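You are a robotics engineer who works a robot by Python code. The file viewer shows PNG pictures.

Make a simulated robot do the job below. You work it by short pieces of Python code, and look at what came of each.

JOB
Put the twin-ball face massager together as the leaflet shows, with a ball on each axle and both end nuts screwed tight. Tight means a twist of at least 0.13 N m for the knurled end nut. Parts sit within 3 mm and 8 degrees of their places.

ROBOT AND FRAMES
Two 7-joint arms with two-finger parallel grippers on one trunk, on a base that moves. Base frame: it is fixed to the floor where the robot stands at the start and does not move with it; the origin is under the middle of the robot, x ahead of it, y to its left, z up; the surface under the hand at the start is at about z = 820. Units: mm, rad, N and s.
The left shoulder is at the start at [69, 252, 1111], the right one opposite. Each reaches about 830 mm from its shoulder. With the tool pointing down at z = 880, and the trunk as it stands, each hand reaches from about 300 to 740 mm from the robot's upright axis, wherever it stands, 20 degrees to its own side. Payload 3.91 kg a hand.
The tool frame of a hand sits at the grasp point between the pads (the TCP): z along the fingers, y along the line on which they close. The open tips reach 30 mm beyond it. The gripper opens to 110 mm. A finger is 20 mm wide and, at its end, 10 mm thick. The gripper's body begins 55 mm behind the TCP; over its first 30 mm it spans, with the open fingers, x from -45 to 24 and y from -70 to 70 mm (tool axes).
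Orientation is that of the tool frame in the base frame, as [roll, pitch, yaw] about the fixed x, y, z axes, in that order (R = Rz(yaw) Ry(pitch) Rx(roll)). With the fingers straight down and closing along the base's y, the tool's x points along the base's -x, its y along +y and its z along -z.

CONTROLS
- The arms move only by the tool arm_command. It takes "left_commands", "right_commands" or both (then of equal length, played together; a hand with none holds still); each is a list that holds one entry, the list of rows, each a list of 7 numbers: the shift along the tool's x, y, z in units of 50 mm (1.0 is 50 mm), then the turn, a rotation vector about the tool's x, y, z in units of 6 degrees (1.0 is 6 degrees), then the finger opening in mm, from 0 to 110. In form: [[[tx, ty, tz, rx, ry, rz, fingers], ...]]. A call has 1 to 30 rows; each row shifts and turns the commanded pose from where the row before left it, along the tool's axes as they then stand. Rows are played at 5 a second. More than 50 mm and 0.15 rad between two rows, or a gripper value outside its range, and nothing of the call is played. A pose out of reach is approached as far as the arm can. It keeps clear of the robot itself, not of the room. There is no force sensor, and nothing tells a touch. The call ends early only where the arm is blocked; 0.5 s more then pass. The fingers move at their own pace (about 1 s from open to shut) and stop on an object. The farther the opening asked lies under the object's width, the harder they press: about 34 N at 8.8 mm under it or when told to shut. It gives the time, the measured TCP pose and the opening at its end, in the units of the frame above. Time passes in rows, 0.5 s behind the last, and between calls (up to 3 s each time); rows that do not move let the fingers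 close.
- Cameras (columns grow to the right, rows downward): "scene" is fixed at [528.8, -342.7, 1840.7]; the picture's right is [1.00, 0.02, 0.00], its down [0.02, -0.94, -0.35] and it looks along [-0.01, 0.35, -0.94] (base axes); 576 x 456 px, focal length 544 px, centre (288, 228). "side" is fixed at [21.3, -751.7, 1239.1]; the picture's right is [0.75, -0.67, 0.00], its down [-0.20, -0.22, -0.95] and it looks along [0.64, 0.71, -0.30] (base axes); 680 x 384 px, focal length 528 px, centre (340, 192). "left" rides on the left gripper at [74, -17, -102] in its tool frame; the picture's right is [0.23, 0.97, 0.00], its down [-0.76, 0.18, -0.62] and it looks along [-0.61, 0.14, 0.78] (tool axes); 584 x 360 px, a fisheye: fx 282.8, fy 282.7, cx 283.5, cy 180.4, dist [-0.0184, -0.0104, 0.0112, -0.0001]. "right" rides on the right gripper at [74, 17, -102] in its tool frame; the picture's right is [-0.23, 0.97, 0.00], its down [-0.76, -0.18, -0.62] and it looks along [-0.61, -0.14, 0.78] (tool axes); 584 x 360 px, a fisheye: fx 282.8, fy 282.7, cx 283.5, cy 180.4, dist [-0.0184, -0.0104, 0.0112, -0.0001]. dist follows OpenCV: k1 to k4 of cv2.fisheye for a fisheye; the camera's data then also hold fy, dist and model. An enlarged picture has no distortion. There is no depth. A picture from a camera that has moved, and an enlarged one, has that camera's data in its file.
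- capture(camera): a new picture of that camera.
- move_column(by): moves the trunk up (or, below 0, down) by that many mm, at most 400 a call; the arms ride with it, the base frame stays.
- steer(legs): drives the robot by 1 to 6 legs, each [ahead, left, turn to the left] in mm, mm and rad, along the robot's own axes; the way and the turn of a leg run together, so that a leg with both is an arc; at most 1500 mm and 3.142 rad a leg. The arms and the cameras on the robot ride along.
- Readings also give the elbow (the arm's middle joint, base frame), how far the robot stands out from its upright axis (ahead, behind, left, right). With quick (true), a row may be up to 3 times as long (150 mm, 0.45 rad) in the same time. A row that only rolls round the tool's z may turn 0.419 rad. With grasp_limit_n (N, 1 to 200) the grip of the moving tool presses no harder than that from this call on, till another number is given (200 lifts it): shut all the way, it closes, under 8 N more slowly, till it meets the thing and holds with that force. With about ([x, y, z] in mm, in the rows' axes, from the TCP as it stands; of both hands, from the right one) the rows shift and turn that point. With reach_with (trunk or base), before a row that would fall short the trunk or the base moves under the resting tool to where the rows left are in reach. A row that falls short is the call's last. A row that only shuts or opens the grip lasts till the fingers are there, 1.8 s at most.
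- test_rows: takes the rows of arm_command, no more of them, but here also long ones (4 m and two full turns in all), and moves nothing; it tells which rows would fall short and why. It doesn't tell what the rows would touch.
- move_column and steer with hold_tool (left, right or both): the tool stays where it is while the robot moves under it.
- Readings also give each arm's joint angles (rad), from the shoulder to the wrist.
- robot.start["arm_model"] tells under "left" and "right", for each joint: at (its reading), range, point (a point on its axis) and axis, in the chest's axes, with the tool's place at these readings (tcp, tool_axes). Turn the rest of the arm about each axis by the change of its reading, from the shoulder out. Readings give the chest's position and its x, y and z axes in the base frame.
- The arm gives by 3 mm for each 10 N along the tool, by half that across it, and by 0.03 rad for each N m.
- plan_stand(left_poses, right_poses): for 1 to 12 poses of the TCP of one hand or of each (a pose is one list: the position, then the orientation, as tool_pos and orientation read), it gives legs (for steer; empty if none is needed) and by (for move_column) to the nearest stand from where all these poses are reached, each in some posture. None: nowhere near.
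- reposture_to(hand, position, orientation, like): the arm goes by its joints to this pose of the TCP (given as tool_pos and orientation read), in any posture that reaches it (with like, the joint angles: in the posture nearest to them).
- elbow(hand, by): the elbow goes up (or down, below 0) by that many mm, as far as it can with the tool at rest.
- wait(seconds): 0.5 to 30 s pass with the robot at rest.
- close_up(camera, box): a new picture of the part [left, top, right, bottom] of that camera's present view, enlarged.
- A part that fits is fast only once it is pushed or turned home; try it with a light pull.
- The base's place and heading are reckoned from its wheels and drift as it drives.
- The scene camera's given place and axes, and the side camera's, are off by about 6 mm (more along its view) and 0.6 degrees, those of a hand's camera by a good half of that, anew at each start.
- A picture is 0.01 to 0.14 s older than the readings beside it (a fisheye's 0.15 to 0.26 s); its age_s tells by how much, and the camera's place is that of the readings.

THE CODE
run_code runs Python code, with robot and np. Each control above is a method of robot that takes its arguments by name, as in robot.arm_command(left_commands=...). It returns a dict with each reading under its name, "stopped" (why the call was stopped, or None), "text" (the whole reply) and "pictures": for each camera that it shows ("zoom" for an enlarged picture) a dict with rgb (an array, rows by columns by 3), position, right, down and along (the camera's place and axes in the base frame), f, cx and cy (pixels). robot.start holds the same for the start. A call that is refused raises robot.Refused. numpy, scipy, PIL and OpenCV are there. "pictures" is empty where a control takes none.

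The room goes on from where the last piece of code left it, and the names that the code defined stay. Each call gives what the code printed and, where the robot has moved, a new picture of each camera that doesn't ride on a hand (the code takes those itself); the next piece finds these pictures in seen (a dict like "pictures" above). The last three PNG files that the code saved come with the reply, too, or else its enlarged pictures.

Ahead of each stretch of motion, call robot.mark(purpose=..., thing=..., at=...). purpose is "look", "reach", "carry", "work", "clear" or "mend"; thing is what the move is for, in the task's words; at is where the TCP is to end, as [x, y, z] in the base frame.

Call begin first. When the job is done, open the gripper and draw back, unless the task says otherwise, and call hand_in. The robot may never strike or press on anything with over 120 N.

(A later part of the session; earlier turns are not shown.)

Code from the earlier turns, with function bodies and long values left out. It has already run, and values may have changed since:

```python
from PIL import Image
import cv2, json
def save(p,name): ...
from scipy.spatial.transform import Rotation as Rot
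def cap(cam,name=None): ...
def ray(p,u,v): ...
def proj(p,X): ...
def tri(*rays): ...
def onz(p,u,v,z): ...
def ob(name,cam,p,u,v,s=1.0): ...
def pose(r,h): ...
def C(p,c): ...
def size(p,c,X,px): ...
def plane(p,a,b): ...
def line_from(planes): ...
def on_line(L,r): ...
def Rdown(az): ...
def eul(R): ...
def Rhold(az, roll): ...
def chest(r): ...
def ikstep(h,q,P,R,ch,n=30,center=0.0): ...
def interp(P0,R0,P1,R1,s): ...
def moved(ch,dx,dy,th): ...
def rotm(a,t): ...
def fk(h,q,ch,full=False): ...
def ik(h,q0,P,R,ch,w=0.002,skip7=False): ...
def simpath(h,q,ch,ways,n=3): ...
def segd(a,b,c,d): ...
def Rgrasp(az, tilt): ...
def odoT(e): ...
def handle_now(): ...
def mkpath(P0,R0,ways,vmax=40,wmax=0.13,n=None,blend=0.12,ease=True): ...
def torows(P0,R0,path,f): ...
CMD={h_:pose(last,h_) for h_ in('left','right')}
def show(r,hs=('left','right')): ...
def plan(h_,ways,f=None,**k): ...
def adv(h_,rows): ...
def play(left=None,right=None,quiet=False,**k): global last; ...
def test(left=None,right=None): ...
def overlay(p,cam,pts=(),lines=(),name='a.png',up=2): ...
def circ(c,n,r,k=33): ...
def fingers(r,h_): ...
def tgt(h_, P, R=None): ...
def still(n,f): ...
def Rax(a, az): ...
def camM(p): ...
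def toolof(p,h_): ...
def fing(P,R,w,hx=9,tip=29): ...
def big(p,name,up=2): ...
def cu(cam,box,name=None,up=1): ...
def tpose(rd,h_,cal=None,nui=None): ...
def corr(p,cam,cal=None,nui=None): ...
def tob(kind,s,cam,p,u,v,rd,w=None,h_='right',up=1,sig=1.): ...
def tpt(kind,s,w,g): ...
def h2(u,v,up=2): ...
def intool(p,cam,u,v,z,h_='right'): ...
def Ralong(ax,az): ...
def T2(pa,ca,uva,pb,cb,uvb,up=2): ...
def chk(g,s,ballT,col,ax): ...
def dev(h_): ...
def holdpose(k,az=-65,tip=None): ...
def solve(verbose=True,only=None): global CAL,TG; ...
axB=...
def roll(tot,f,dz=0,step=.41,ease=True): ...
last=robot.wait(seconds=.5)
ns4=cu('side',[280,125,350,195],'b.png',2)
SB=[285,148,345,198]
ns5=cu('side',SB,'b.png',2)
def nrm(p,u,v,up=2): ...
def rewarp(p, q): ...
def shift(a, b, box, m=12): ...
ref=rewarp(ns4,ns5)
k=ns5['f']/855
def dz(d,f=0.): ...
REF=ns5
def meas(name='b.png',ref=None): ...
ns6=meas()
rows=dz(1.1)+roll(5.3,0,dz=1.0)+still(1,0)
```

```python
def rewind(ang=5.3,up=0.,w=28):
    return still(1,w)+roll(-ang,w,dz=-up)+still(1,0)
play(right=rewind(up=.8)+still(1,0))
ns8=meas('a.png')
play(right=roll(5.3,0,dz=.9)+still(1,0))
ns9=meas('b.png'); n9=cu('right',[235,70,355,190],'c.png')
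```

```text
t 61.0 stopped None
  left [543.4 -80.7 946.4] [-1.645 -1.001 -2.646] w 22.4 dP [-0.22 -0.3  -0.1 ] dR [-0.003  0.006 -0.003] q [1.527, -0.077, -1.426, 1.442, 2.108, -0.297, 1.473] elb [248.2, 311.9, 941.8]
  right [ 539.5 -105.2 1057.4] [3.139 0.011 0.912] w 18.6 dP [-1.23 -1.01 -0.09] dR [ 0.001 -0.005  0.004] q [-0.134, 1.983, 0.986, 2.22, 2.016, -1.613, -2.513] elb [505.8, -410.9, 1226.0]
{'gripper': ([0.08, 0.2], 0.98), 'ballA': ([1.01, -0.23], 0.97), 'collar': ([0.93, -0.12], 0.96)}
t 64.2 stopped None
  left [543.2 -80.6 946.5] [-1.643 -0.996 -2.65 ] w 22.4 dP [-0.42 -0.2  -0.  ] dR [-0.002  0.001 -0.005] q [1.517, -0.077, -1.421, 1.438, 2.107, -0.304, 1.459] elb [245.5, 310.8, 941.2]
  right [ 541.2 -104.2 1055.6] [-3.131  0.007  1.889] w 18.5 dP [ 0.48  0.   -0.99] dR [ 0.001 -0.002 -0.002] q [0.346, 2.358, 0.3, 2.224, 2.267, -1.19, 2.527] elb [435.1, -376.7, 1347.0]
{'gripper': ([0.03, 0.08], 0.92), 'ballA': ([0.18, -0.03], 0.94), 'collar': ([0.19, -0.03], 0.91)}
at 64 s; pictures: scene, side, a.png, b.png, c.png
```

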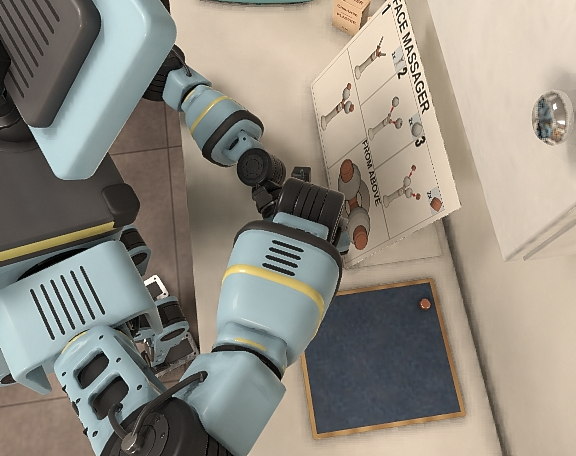

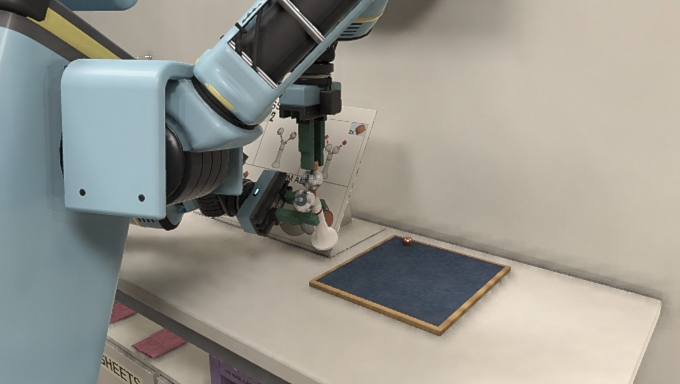

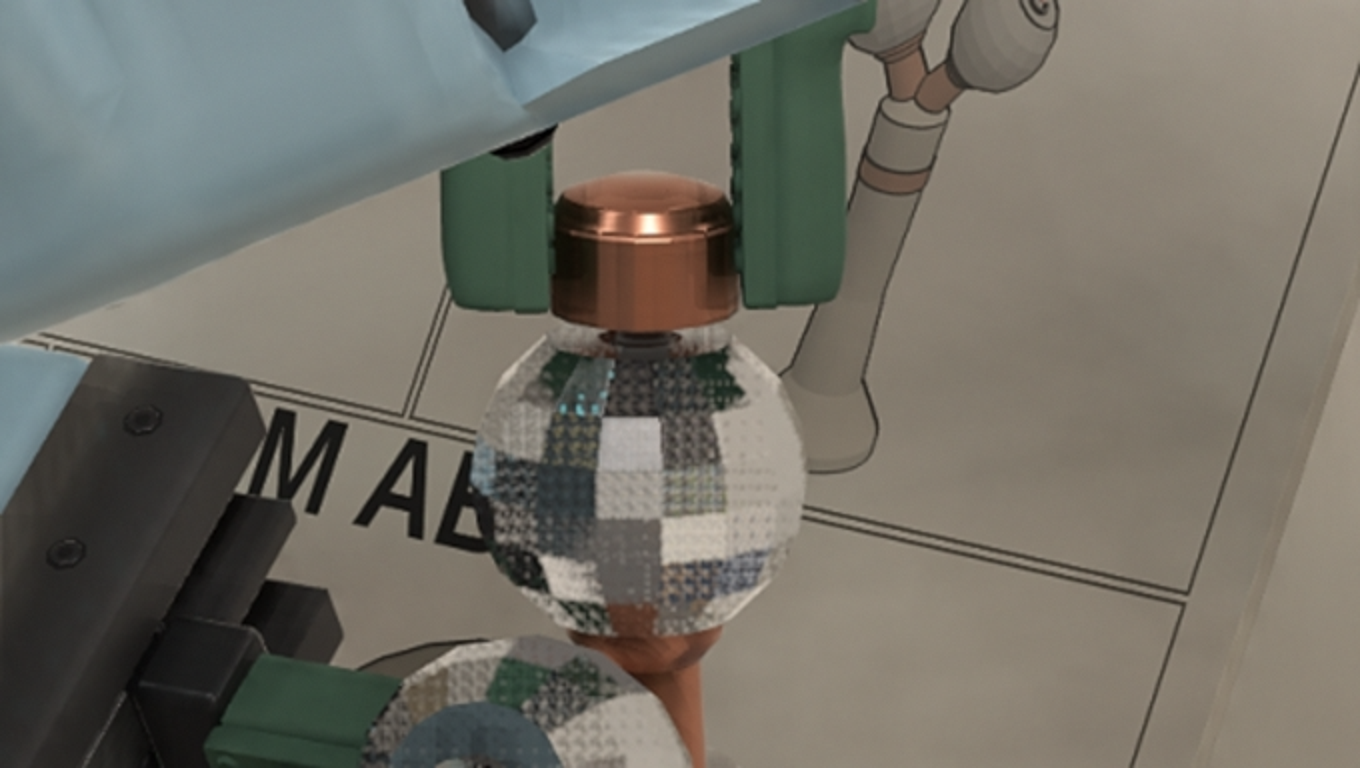

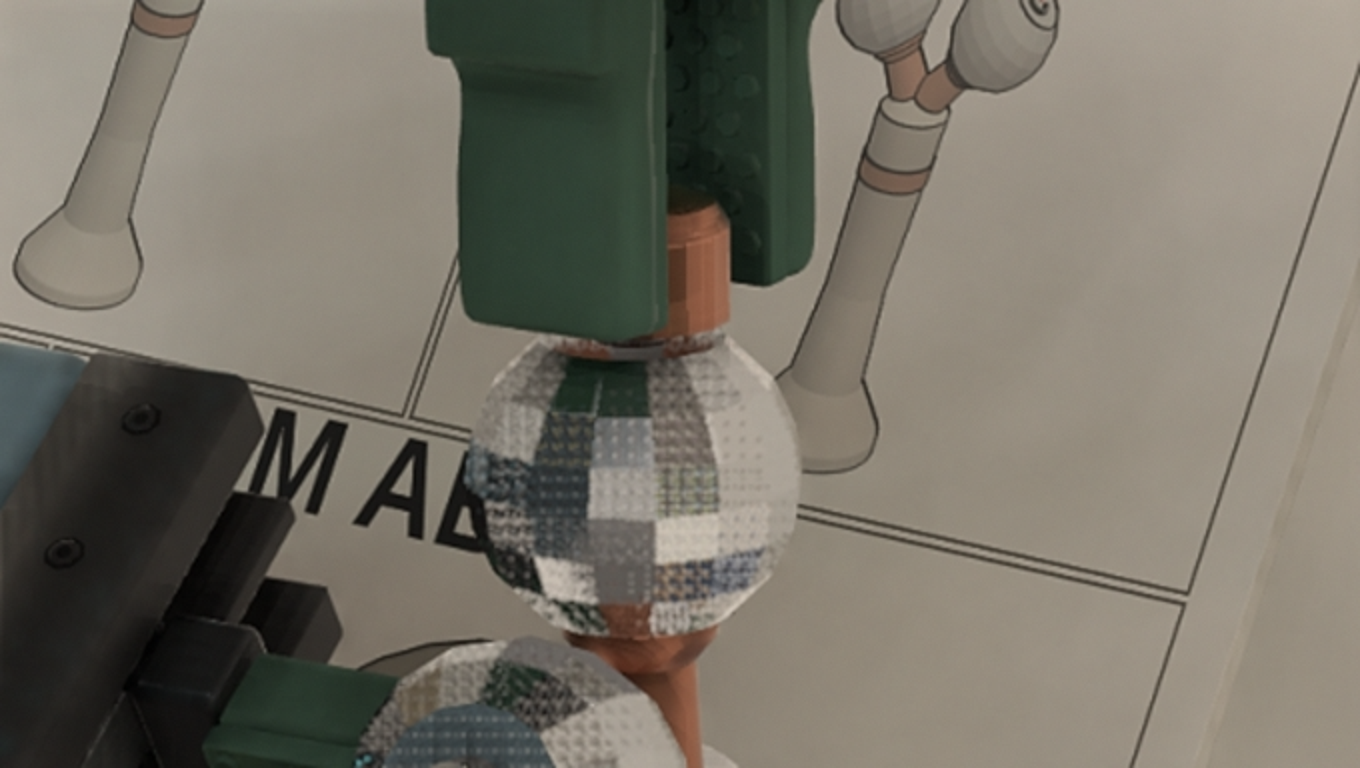

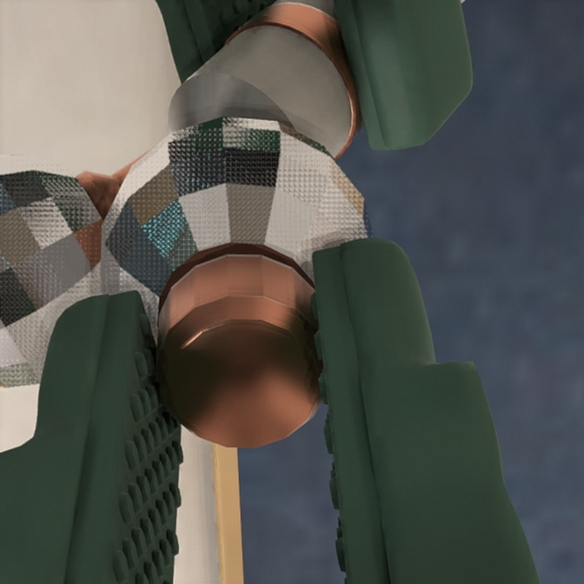

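```python
play(right=rewind(up=.3))
play(right=roll(5.3,0,dz=1.0)+still(1,0))
ns10=meas('b.png'); n10=cu('right',[235,70,355,190],'c.png')
```

```text
t 68.5 stopped None
  left [543.5 -80.7 946.4] [-1.643 -1.002 -2.646] w 22.4 dP [-0.12 -0.3  -0.1 ] dR [-0.004  0.006 -0.001] q [1.527, -0.077, -1.426, 1.442, 2.107, -0.297, 1.473] elb [249.1, 310.2, 939.0]
  right [ 540.9 -104.5 1055.8] [3.138 0.009 0.91 ] w 18.9 dP [ 0.17 -0.3  -1.09] dR [ 0.002 -0.007  0.003] q [-0.147, 1.979, 1.002, 2.224, 2.012, -1.616, -2.506] elb [507.4, -409.3, 1223.5]
t 71.9 stopped None
  left [543.4 -80.6 946.4] [-1.641 -1.    -2.648] w 22.4 dP [-0.22 -0.2  -0.1 ] dR [-0.004  0.004 -0.002] q [1.515, -0.077, -1.421, 1.438, 2.108, -0.304, 1.459] elb [244.9, 309.2, 940.2]
  right [ 541.1 -103.4 1055.7] [-3.129  0.005  1.888] w 18.9 dP [ 0.38  0.81 -0.19] dR [ 0.003  0.    -0.003] q [0.335, 2.342, 0.314, 2.224, 2.253, -1.201, 2.539] elb [437.7, -379.4, 1341.7]
{'gripper': ([-0.07, 0.12], 0.92), 'ballA': ([-0.09, -0.21], 0.93), 'collar': ([-0.16, -0.16], 0.9)}
at 72 s; pictures: scene, side, b.png, c.png
```

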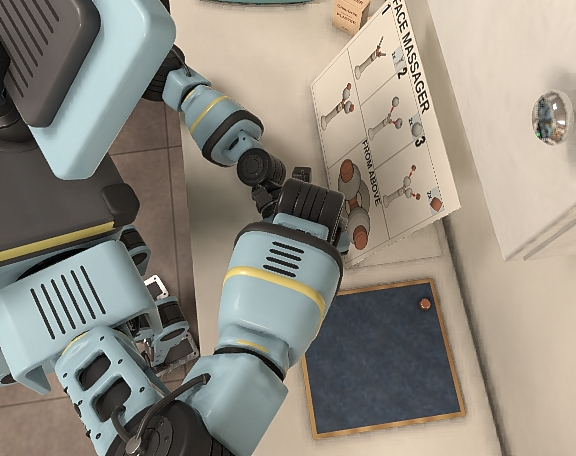

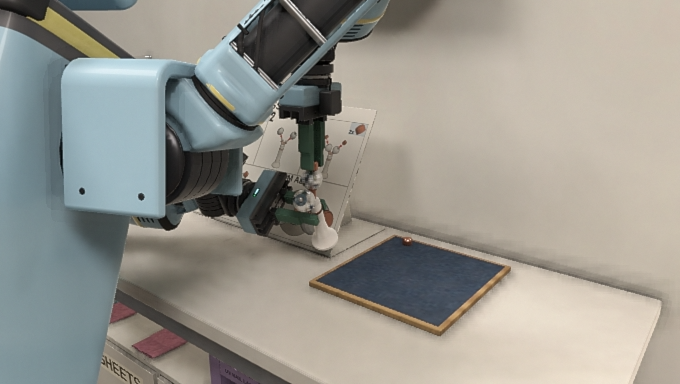

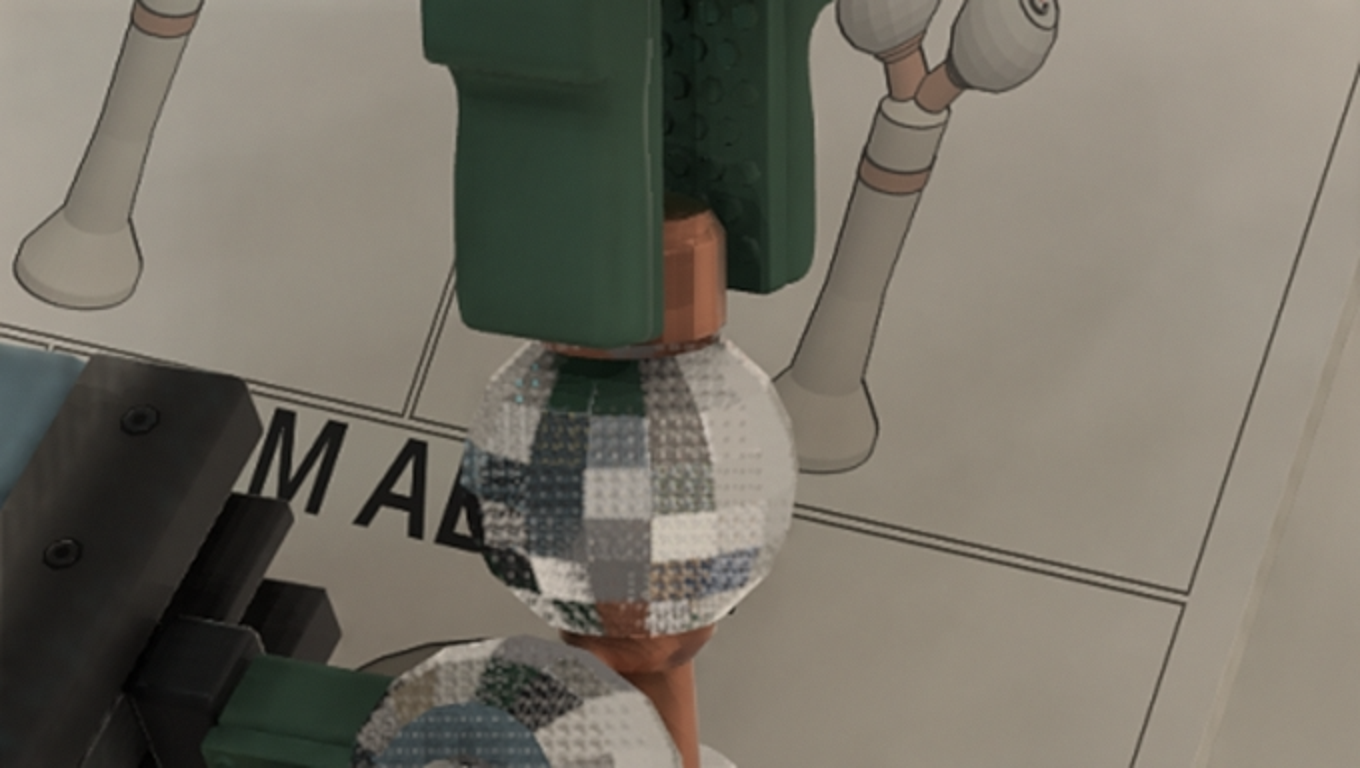

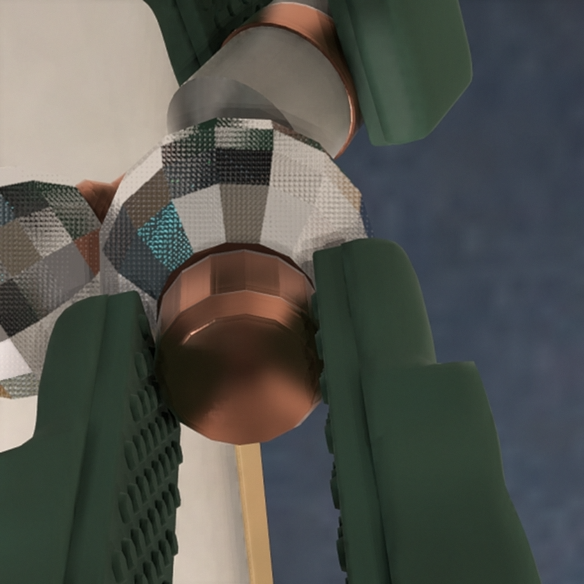

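```python
NBX=[245,100,335,190]
play(right=rewind(up=0.0)+still(1,0))
n11a=cu('right',NBX,'a.png')
play(right=roll(5.3,0,dz=.8)+still(1,0))
ns11=meas('b.png'); n11=cu('right',NBX,'c.png'); Lload=cap('left'); Rload=cap('right'); Lz=cu('left',[380,20,520,160]); Rz=cu('right',[420,20,560,160])
```

```text
t 76.4 stopped None
  left [543.4 -80.6 946.4] [-1.645 -1.003 -2.646] w 22.4 dP [-0.22 -0.2  -0.1 ] dR [-0.004  0.007 -0.003] q [1.524, -0.077, -1.424, 1.44, 2.108, -0.298, 1.468] elb [249.2, 307.2, 942.6]
  right [ 540.8 -103.8 1055.1] [3.139 0.017 0.909] w 19.4 dP [ 0.08  0.41 -0.79] dR [-0.004 -0.002  0.002] q [-0.15, 1.984, 0.991, 2.222, 2.011, -1.609, -2.508] elb [506.5, -408.7, 1223.8]
t 79.6 stopped None
  left [543.3 -80.8 946.5] [-1.644 -0.997 -2.648] w 22.4 dP [-0.32 -0.4  -0.  ] dR [-0.002  0.002 -0.004] q [1.522, -0.077, -1.422, 1.44, 2.107, -0.3, 1.464] elb [249.2, 307.2, 942.6]
  right [ 541.  -104.  1053.8] [-3.127  0.004  1.892] w 19.4 dP [ 0.29  0.22 -1.29] dR [0.003 0.003 0.001] q [0.328, 2.325, 0.33, 2.224, 2.243, -1.216, 2.55] elb [443.8, -379.5, 1338.2]
{'gripper': ([0.07, 0.07], 0.94), 'ballA': ([0.24, 0.02], 0.94), 'collar': ([0.2, 0.02], 0.9)}
at 80 s; pictures: scene, side, a.png, b.png, c.png
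```

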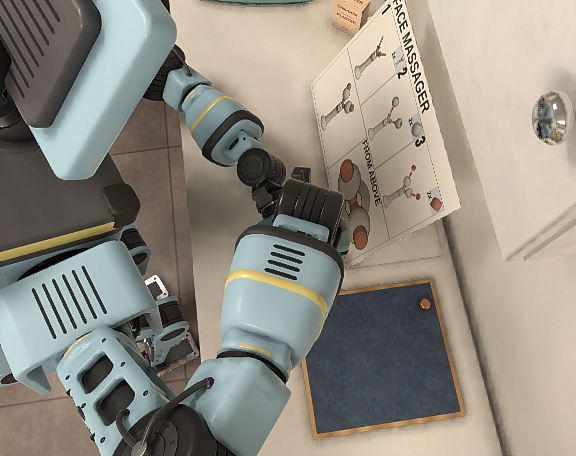

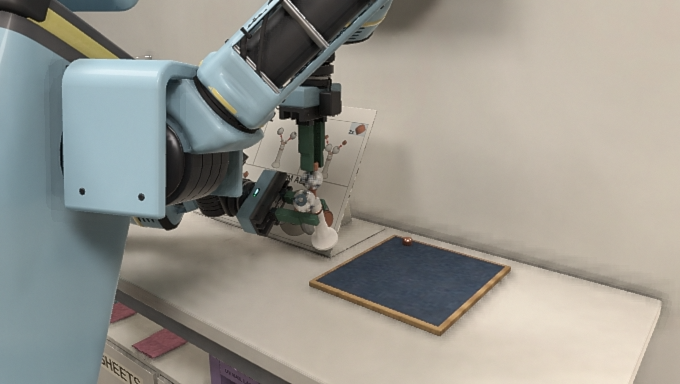

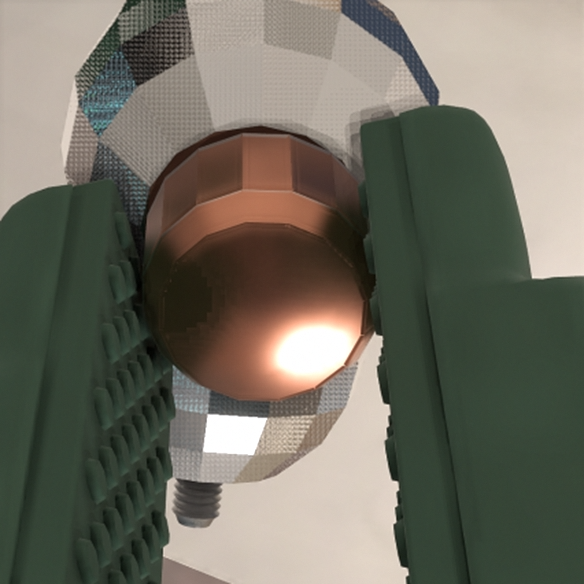

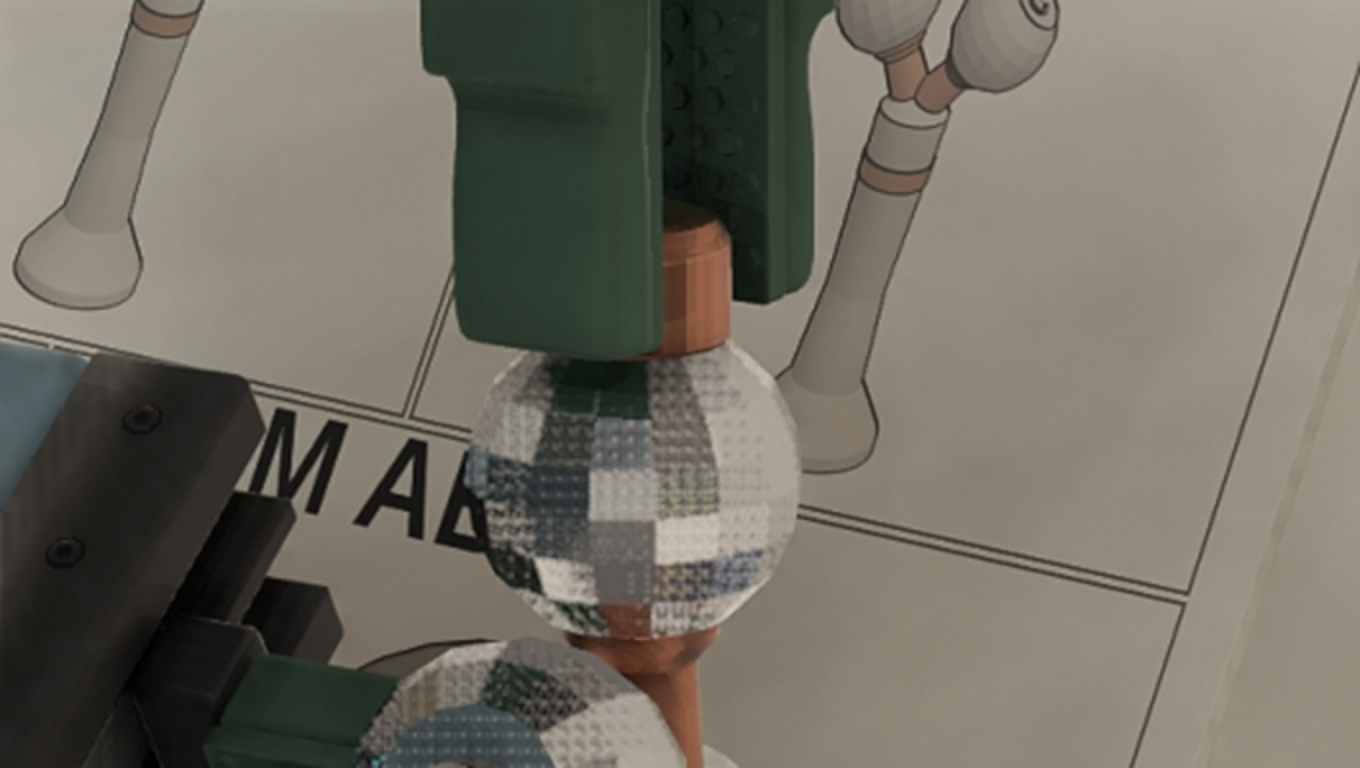

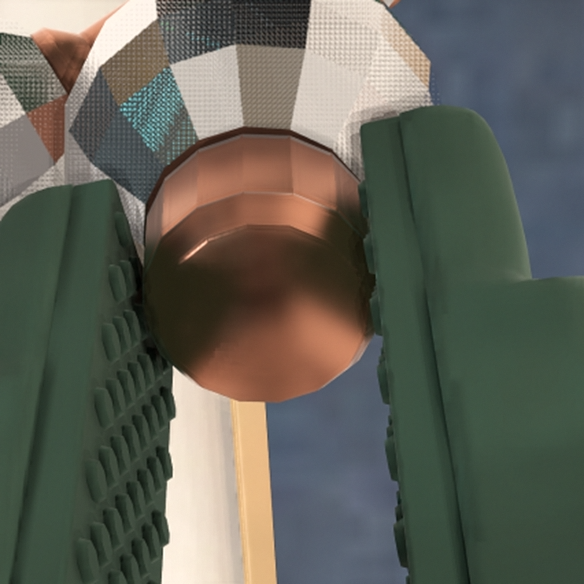

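```python
play(right=rewind(ang=3.3,up=0.3)+still(1,0))
n12a=cu('right',NBX,'a.png')
play(right=roll(3.3,0,dz=.2,step=.33)+still(1,0))
ns12=meas('b.png'); n12=cu('right',NBX,'c.png'); Lload=cap('left'); Rload=cap('right'); Lz=cu('left',[380,20,520,160]); Rz=cu('right',[420,20,560,160])
```

```text
t 83.6 stopped None
  left [543.2 -80.8 946.6] [-1.639 -0.999 -2.647] w 22.4 dP [-0.42 -0.4   0.1 ] dR [-0.005  0.002  0.001] q [1.515, -0.079, -1.421, 1.438, 2.107, -0.302, 1.461] elb [246.3, 310.2, 940.3]
  right [ 541.1 -104.2 1053.7] [ 3.127 -0.007 -1.092] w 19.0 dP [ 0.39  0.02 -1.69] dR [-0.002 -0.     0.   ] q [-0.019, 2.025, 0.826, 2.225, 2.037, -1.538, -0.539] elb [496.6, -408.6, 1248.9]
t 86.2 stopped None
  left [543.4 -81.  946.5] [-1.646 -0.997 -2.645] w 22.4 dP [-0.22 -0.6  -0.  ] dR [-0.001  0.003 -0.003] q [1.527, -0.077, -1.426, 1.442, 2.107, -0.298, 1.47] elb [245.5, 311.5, 939.1]
  right [ 541.  -103.1 1052.2] [-3.126  0.006  1.888] w 19.0 dP [ 0.29  1.12 -2.99] dR [ 0.001  0.003 -0.003] q [0.323, 2.32, 0.34, 2.224, 2.236, -1.223, 2.56] elb [446.5, -380.0, 1333.3]
{'gripper': ([0.16, -0.04], 0.93), 'ballA': ([0.87, -0.14], 0.92), 'collar': ([0.62, -0.05], 0.88)}
at 86 s; pictures: scene, side, a.png, b.png, c.png
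```

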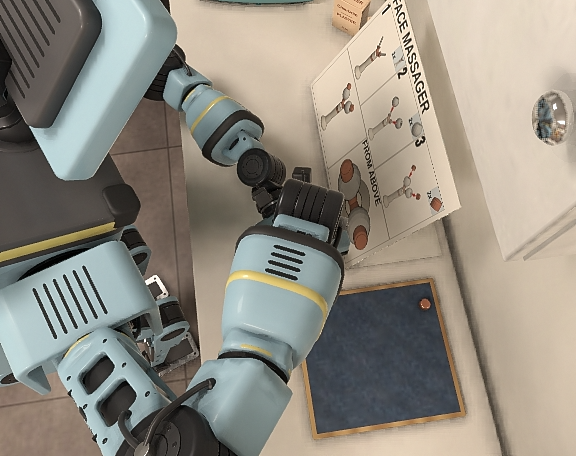

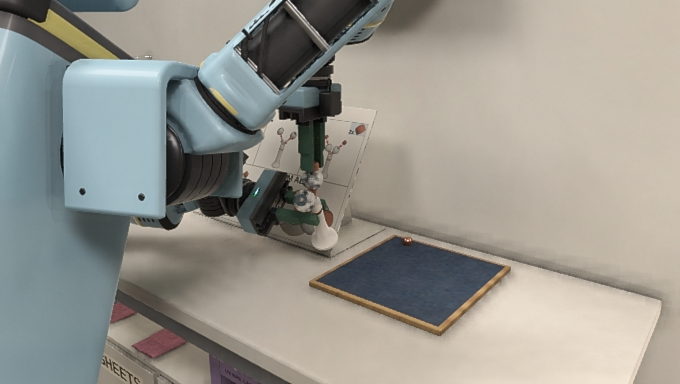

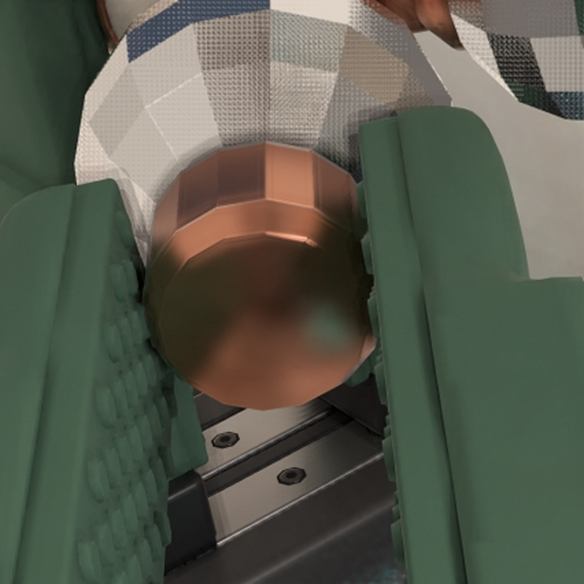

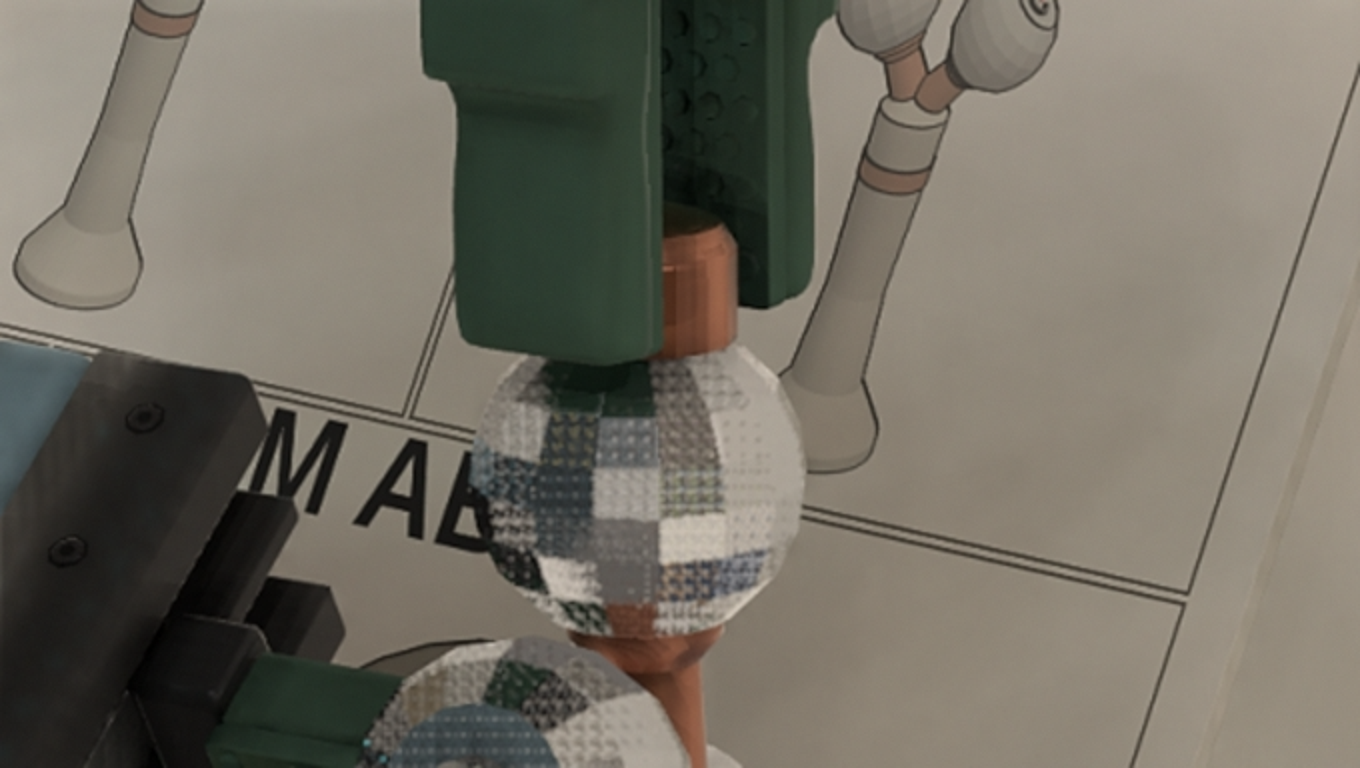

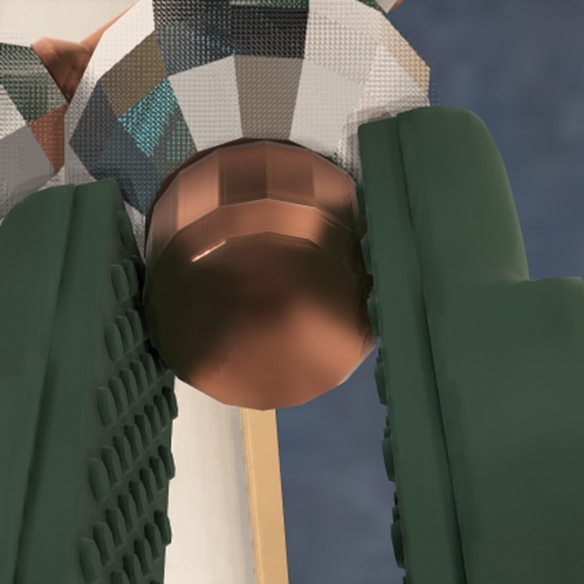

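```python
def rotbetween(p,q,mask=None):
    # small rotation (world axes, rad) of the camera from picture p to q, from far background features
    a=cv2.cvtColor(np.asarray(p['rgb']).astype(np.uint8),cv2.COLOR_RGB2GRAY);b=cv2.cvtColor(np.asarray(q['rgb']).astype(np.uint8),cv2.COLOR_RGB2GRAY)
    f=cv2.goodFeaturesToTrack(a,150,.02,6,mask=mask); g,st,_=cv2.calcOpticalFlowPyrLK(a,b,f,None,winSize=(21,21))
    f=f[st[:,0]==1,0];g=g[st[:,0]==1,0]
    A_=np.array([ray(p,*x)[1] for x in f]);B_=np.array([ray(p,*x)[1] for x in g]); w=np.ones(len(f))
    for _ in range(6):
        r,_2=Rot.align_vectors(A_,B_,weights=w); e=np.linalg.norm(r.apply(B_)-A_,axis=1); w=1/(1+(e/(np.median(e)+1e-6))**2)
    return r.as_rotvec(),len(f),float(np.median(e))
play(right=still(1,28)+still(1,28))
Lfree=cap('left','a.png'); Rfree=cap('right','c.png'); Lz2=cu('left',[380,20,520,160]); Rz2=cu('right',[420,20,560,160])
ns13=meas('b.png')
np.set_printoptions(precision=4,suppress=True,linewidth=150)
print('left',rotbetween(Lz,Lz2)); print('right',rotbetween(Rz,Rz2))
```

```text
t 87.0 stopped None
  left [543.4 -80.5 946.4] [-1.644 -0.999 -2.645] w 22.4 dP [-0.22 -0.1  -0.1 ] dR [-0.003  0.004 -0.001] q [1.525, -0.077, -1.424, 1.442, 2.107, -0.297, 1.47] elb [245.5, 311.5, 939.1]
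  right [ 541.1 -103.1 1052.3] [-3.126  0.006  1.888] w 27.6 dP [ 0.39  1.12 -2.89] dR [ 0.001  0.003 -0.003] q [0.323, 2.318, 0.34, 2.224, 2.236, -1.225, 2.559] elb [446.5, -380.0, 1333.3]
{'gripper': ([0.0, 0.17], 0.94), 'ballA': ([0.38, -0.2], 0.93), 'collar': ([0.26, -0.14], 0.88)}
left (array([-0.0033,  0.0004,  0.0009]), 150, 5.543073197161676e-05)
right (array([-0.0014, -0.0059, -0.0197]), 121, 0.0009183296136446631)
at 87 s; pictures: scene, side, a.png, c.png, b.png
```

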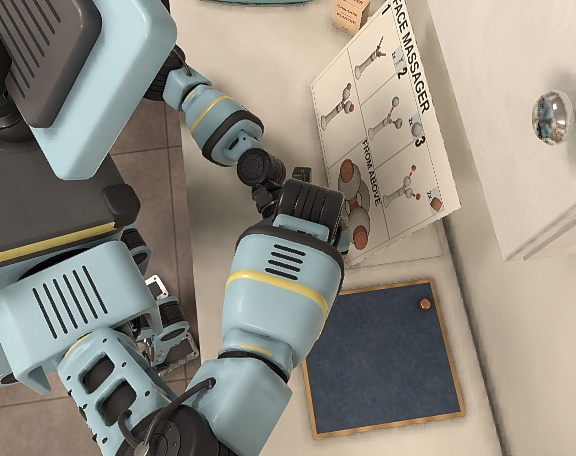

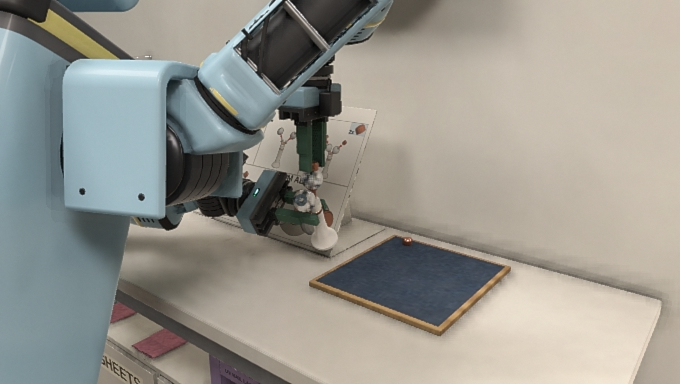

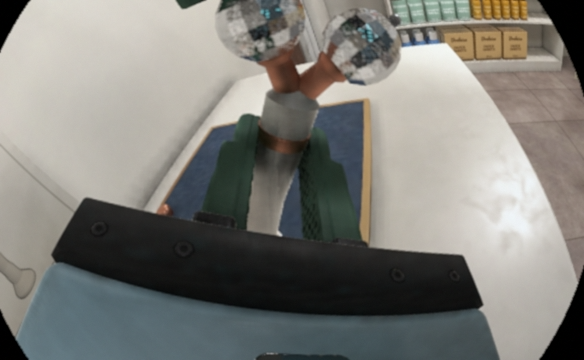

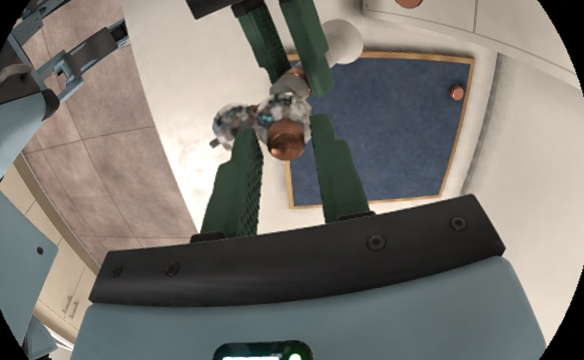

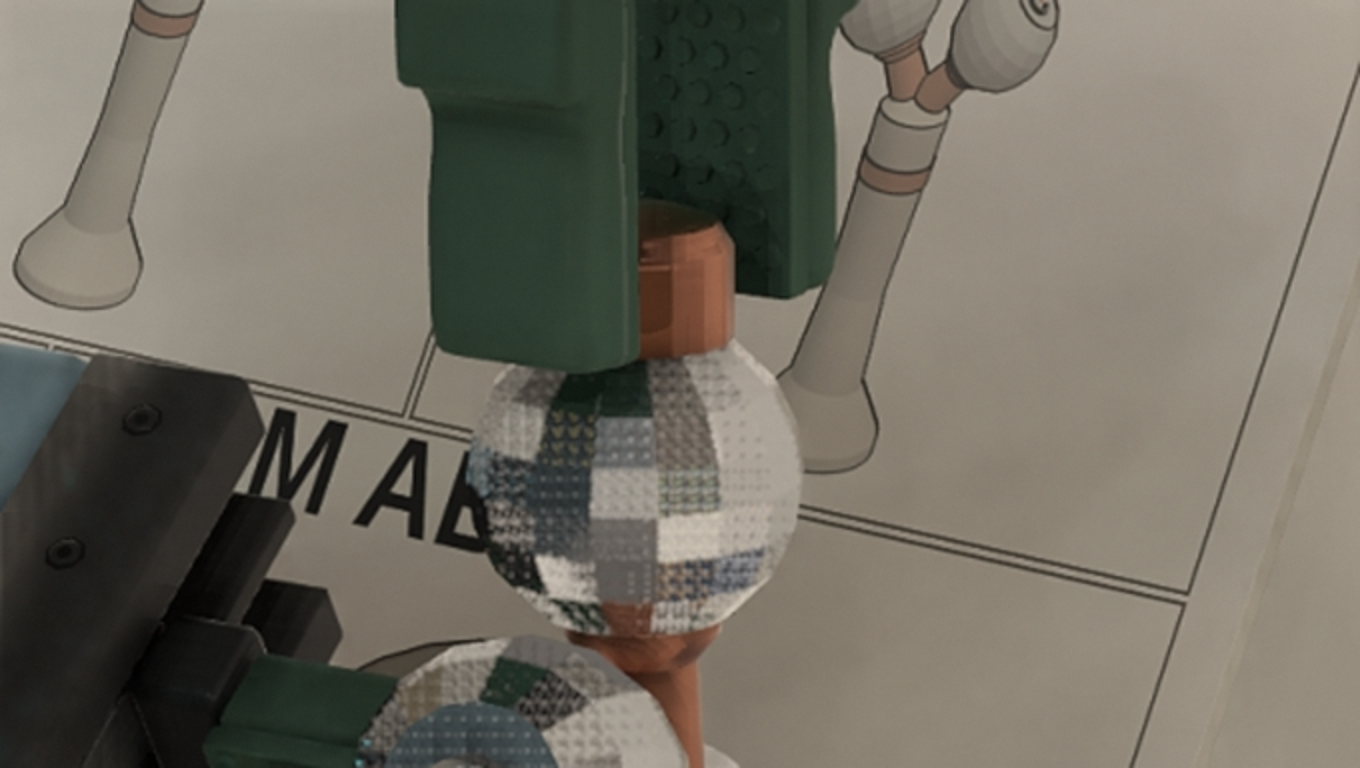

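```python
m=np.zeros((360,584),np.uint8); m[5:200,30:170]=255; m[5:190,360:560]=255
print(rotbetween(Rload,Rfree,m)); 
m2=np.zeros((360,584),np.uint8); m2[5:150,30:130]=255; print(rotbetween(Rload,Rfree,m2))
print(Rload['age_s'],Rfree['age_s'])
Image.fromarray(np.hstack([Rz['rgb'],Rz2['rgb']]).astype(np.uint8)).save('a.png')
n13=cu('right',NBX); Image.fromarray(np.hstack([n11['rgb'],n12['rgb'],n13['rgb']]).astype(np.uint8)).save('b.png')
```

```text
(array([-0.0003, -0.0035, -0.0195]), 61, 0.001318149661219211)
(array([-0.0006, -0.0033, -0.0199]), 38, 0.0006498865821002128)
0.18 0.179
at 87 s; pictures: a.png, b.png
```

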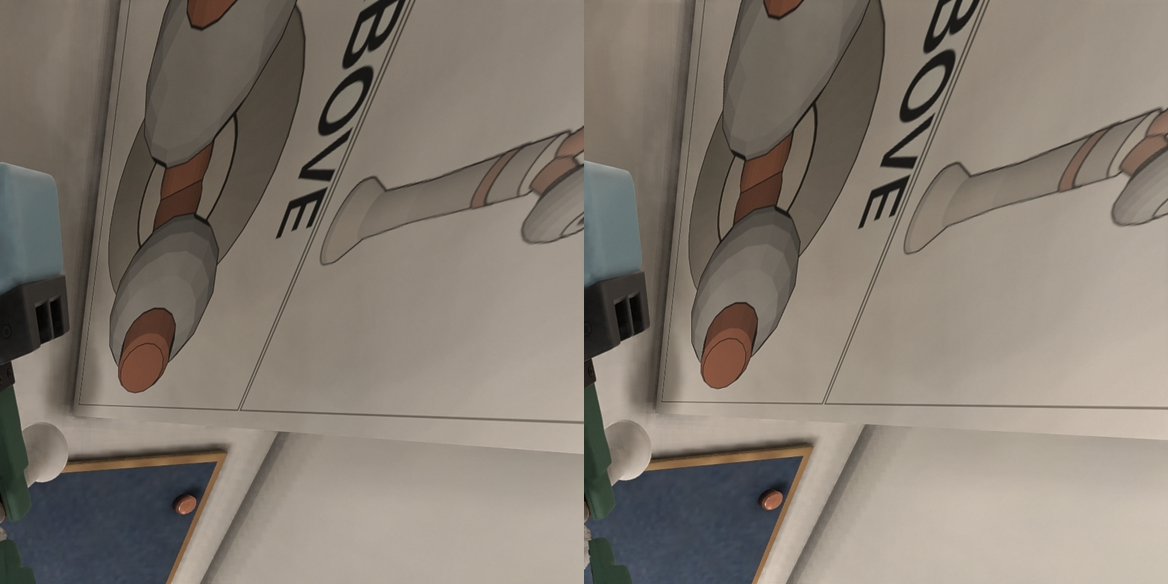

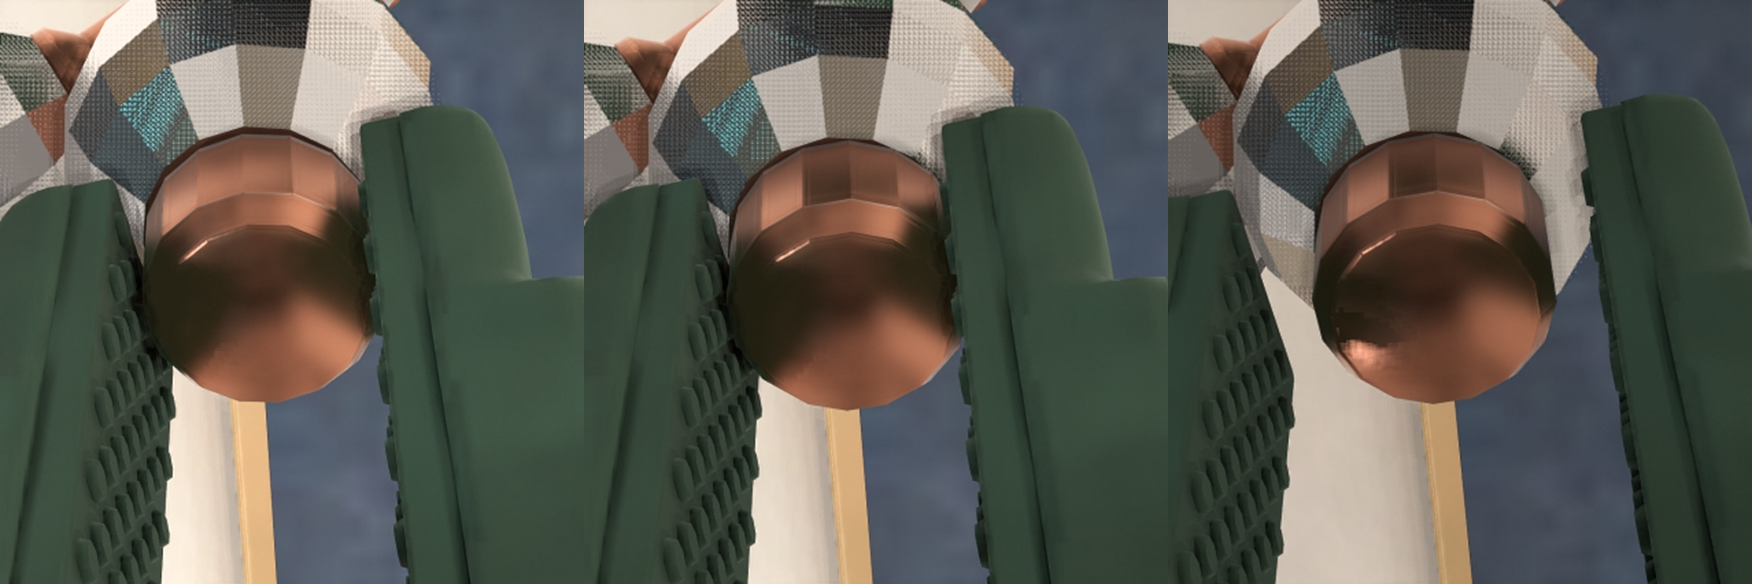

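```python
def settle():
    global last
    last=robot.wait(seconds=.5)
play(right=roll(-3.3,28,dz=-.7)+still(1,0))
n14a=cu('right',NBX)
play(right=roll(3.3,0,dz=0,step=.3)); settle()
ns14=meas('b.png'); n14=cu('right',NBX); Rload=cap('right'); Lz=cu('left',[380,20,520,160]); Lh=cu('left',[205,0,415,160])
print('left vs free',rotbetween(Lz2,Lz)); print('right vs free',rotbetween(Rfree,Rload,m2))
Image.fromarray(np.hstack([n14a['rgb'],n14['rgb']]).astype(np.uint8)).save('a.png')
```

```text
t 90.1 stopped None
  left [543.4 -80.8 946.6] [-1.643 -1.    -2.647] w 22.4 dP [-0.22 -0.4   0.1 ] dR [-0.0035  0.0043 -0.0023] q [1.518, -0.079, -1.422, 1.438, 2.108, -0.302, 1.463] elb [245.2, 311.0, 939.1]
  right [ 541.1 -103.3 1053.8] [ 3.13  -0.008 -1.091] w 18.3 dP [ 0.38  0.91 -2.09] dR [-0.0013 -0.0034  0.0014] q [-0.023, 2.023, 0.831, 2.225, 2.035, -1.539, -0.538] elb [496.4, -410.3, 1245.7]
t 92.9 stopped None
  left [543.  -80.8 946.3] [-1.644 -1.001 -2.645] w 22.4 dP [-0.62 -0.4  -0.2 ] dR [-0.0035  0.0055 -0.0012] q [1.522, -0.077, -1.426, 1.442, 2.107, -0.295, 1.47] elb [244.5, 313.0, 941.5]
  right [ 540.9 -103.6 1053.9] [-3.133  0.009  1.891] w 19.0 dP [ 0.18  0.61 -1.99] dR [-0.0001 -0.0046  0.0002] q [0.318, 2.307, 0.347, 2.227, 2.224, -1.23, 2.567] elb [444.7, -381.7, 1333.2]
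{'gripper': ([-0.14, 0.49], 0.93), 'ballA': ([0.22, -0.01], 0.94), 'collar': ([0.11, 0.09], 0.89)}
left vs free (array([0.0001, 0.0011, 0.0026]), 150, 5.850582418360222e-05)
right vs free (array([-0.0001, -0.0046,  0.0032]), 40, 0.00031314962542124353)
at 93 s; pictures: scene, side, b.png, a.png
```

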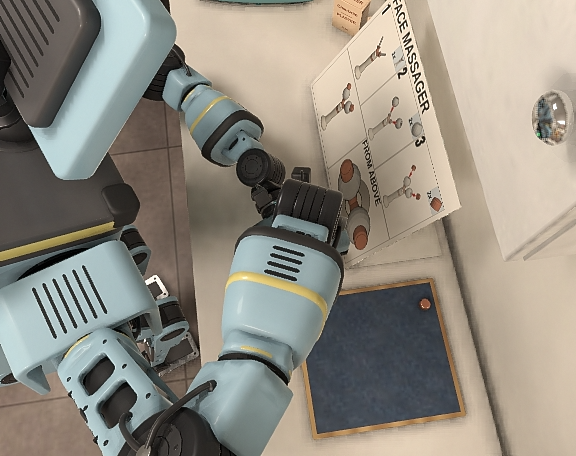

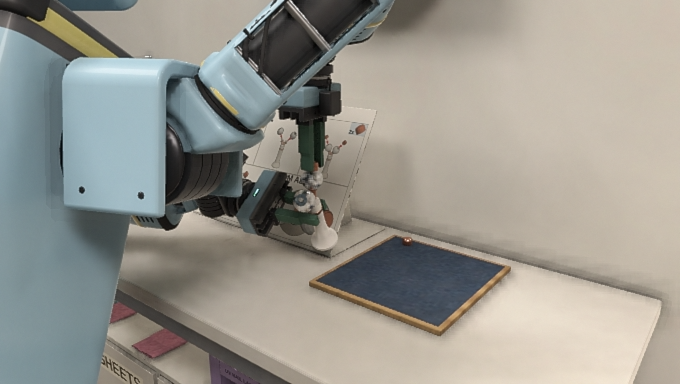

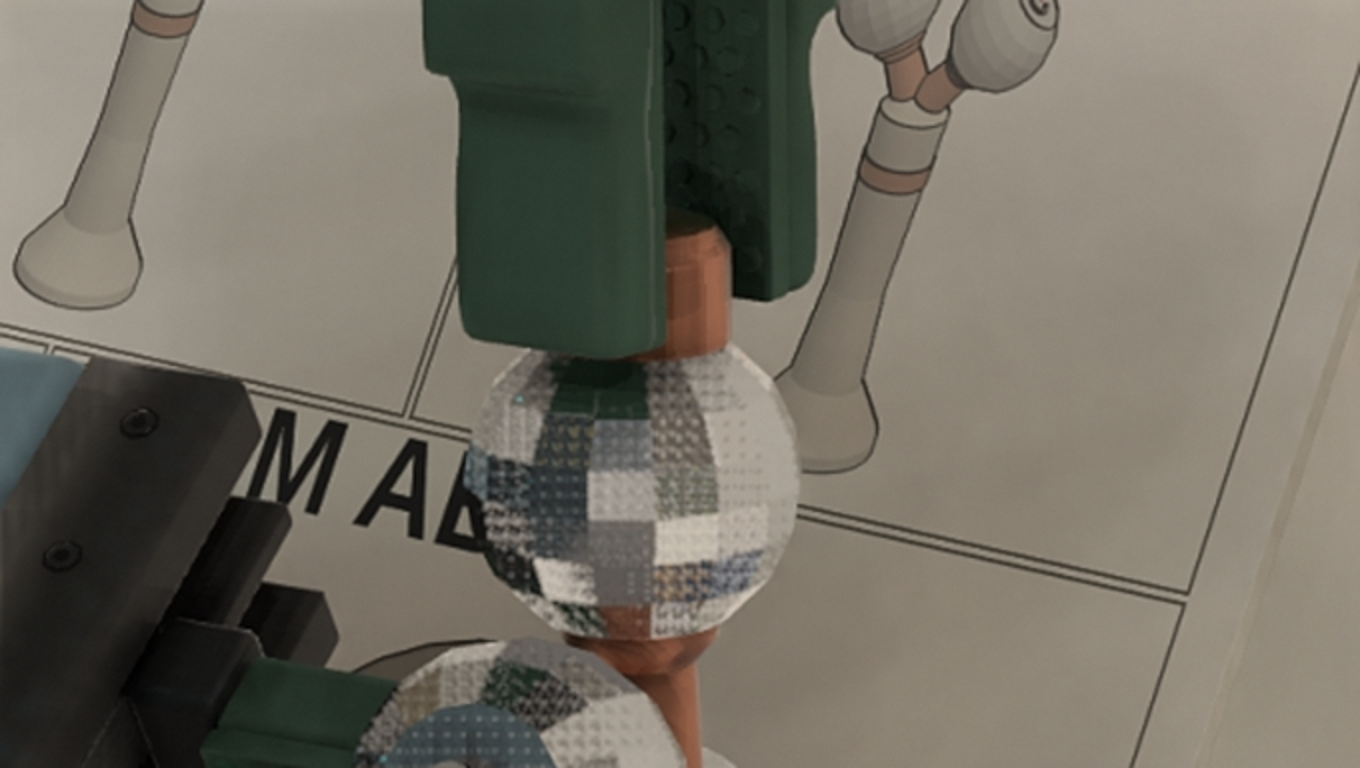

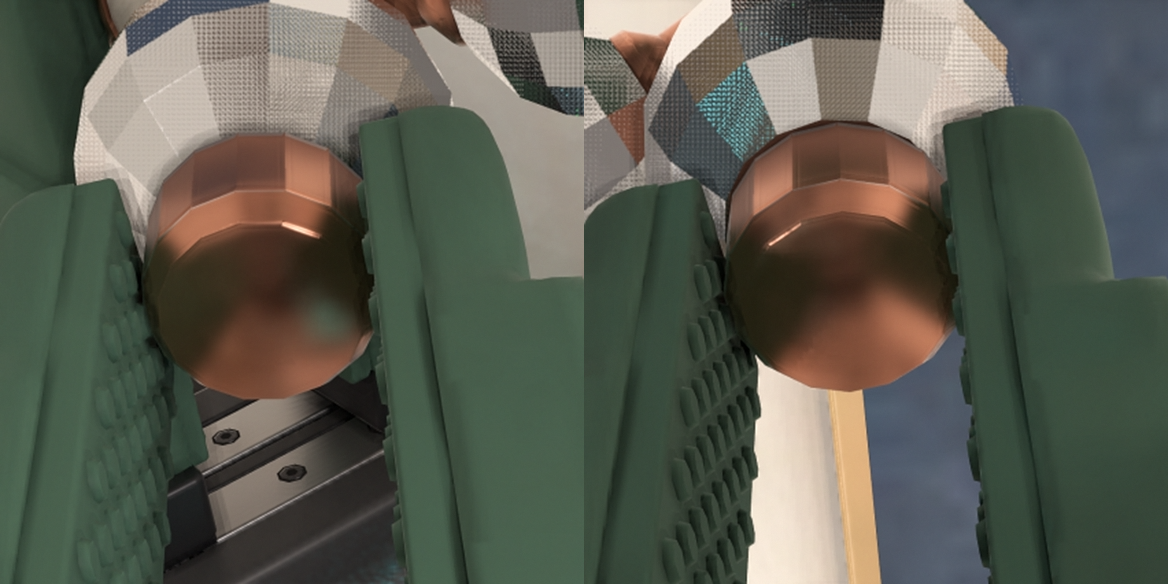

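```python
play(right=still(1,28)); settle()
Rfree=cap('right'); Lz2=cu('left',[380,20,520,160]); Lh2=cu('left',[205,0,415,160]); n15=cu('right',NBX)
ns15=meas('b.png',ref=ns14)
print('left',rotbetween(Lz,Lz2)); print('right',rotbetween(Rload,Rfree,m2))
Image.fromarray(np.hstack([n14['rgb'],n15['rgb']]).astype(np.uint8)).save('a.png')
Image.fromarray(np.hstack([Lh['rgb'],Lh2['rgb']]).astype(np.uint8)).save('c.png')
```

```text
t 94.1 stopped None
  left [543.1 -81.  946.1] [-1.644 -1.002 -2.643] w 22.4 dP [-0.52 -0.6  -0.4 ] dR [-0.004   0.0063  0.0008] q [1.524, -0.077, -1.429, 1.442, 2.105, -0.291, 1.473] elb [246.5, 312.1, 943.2]
  right [ 541.2 -103.5 1053.7] [-3.133  0.01   1.891] w 27.8 dP [ 0.48  0.71 -2.19] dR [-0.001  -0.005   0.0002] q [0.318, 2.309, 0.347, 2.225, 2.224, -1.23, 2.567] elb [444.7, -381.7, 1333.2]
{'gripper': ([0.06, 0.01], 0.99), 'ballA': ([0.17, 0.05], 0.99), 'collar': ([0.15, 0.06], 0.99)}
left (array([ 0.001 , -0.    ,  0.0004]), 150, 0.00011185288405696443)
right (array([0.0004, 0.0003, 0.0009]), 47, 0.0009980045560763855)
at 95 s; pictures: scene, side, b.png, a.png, c.png
```

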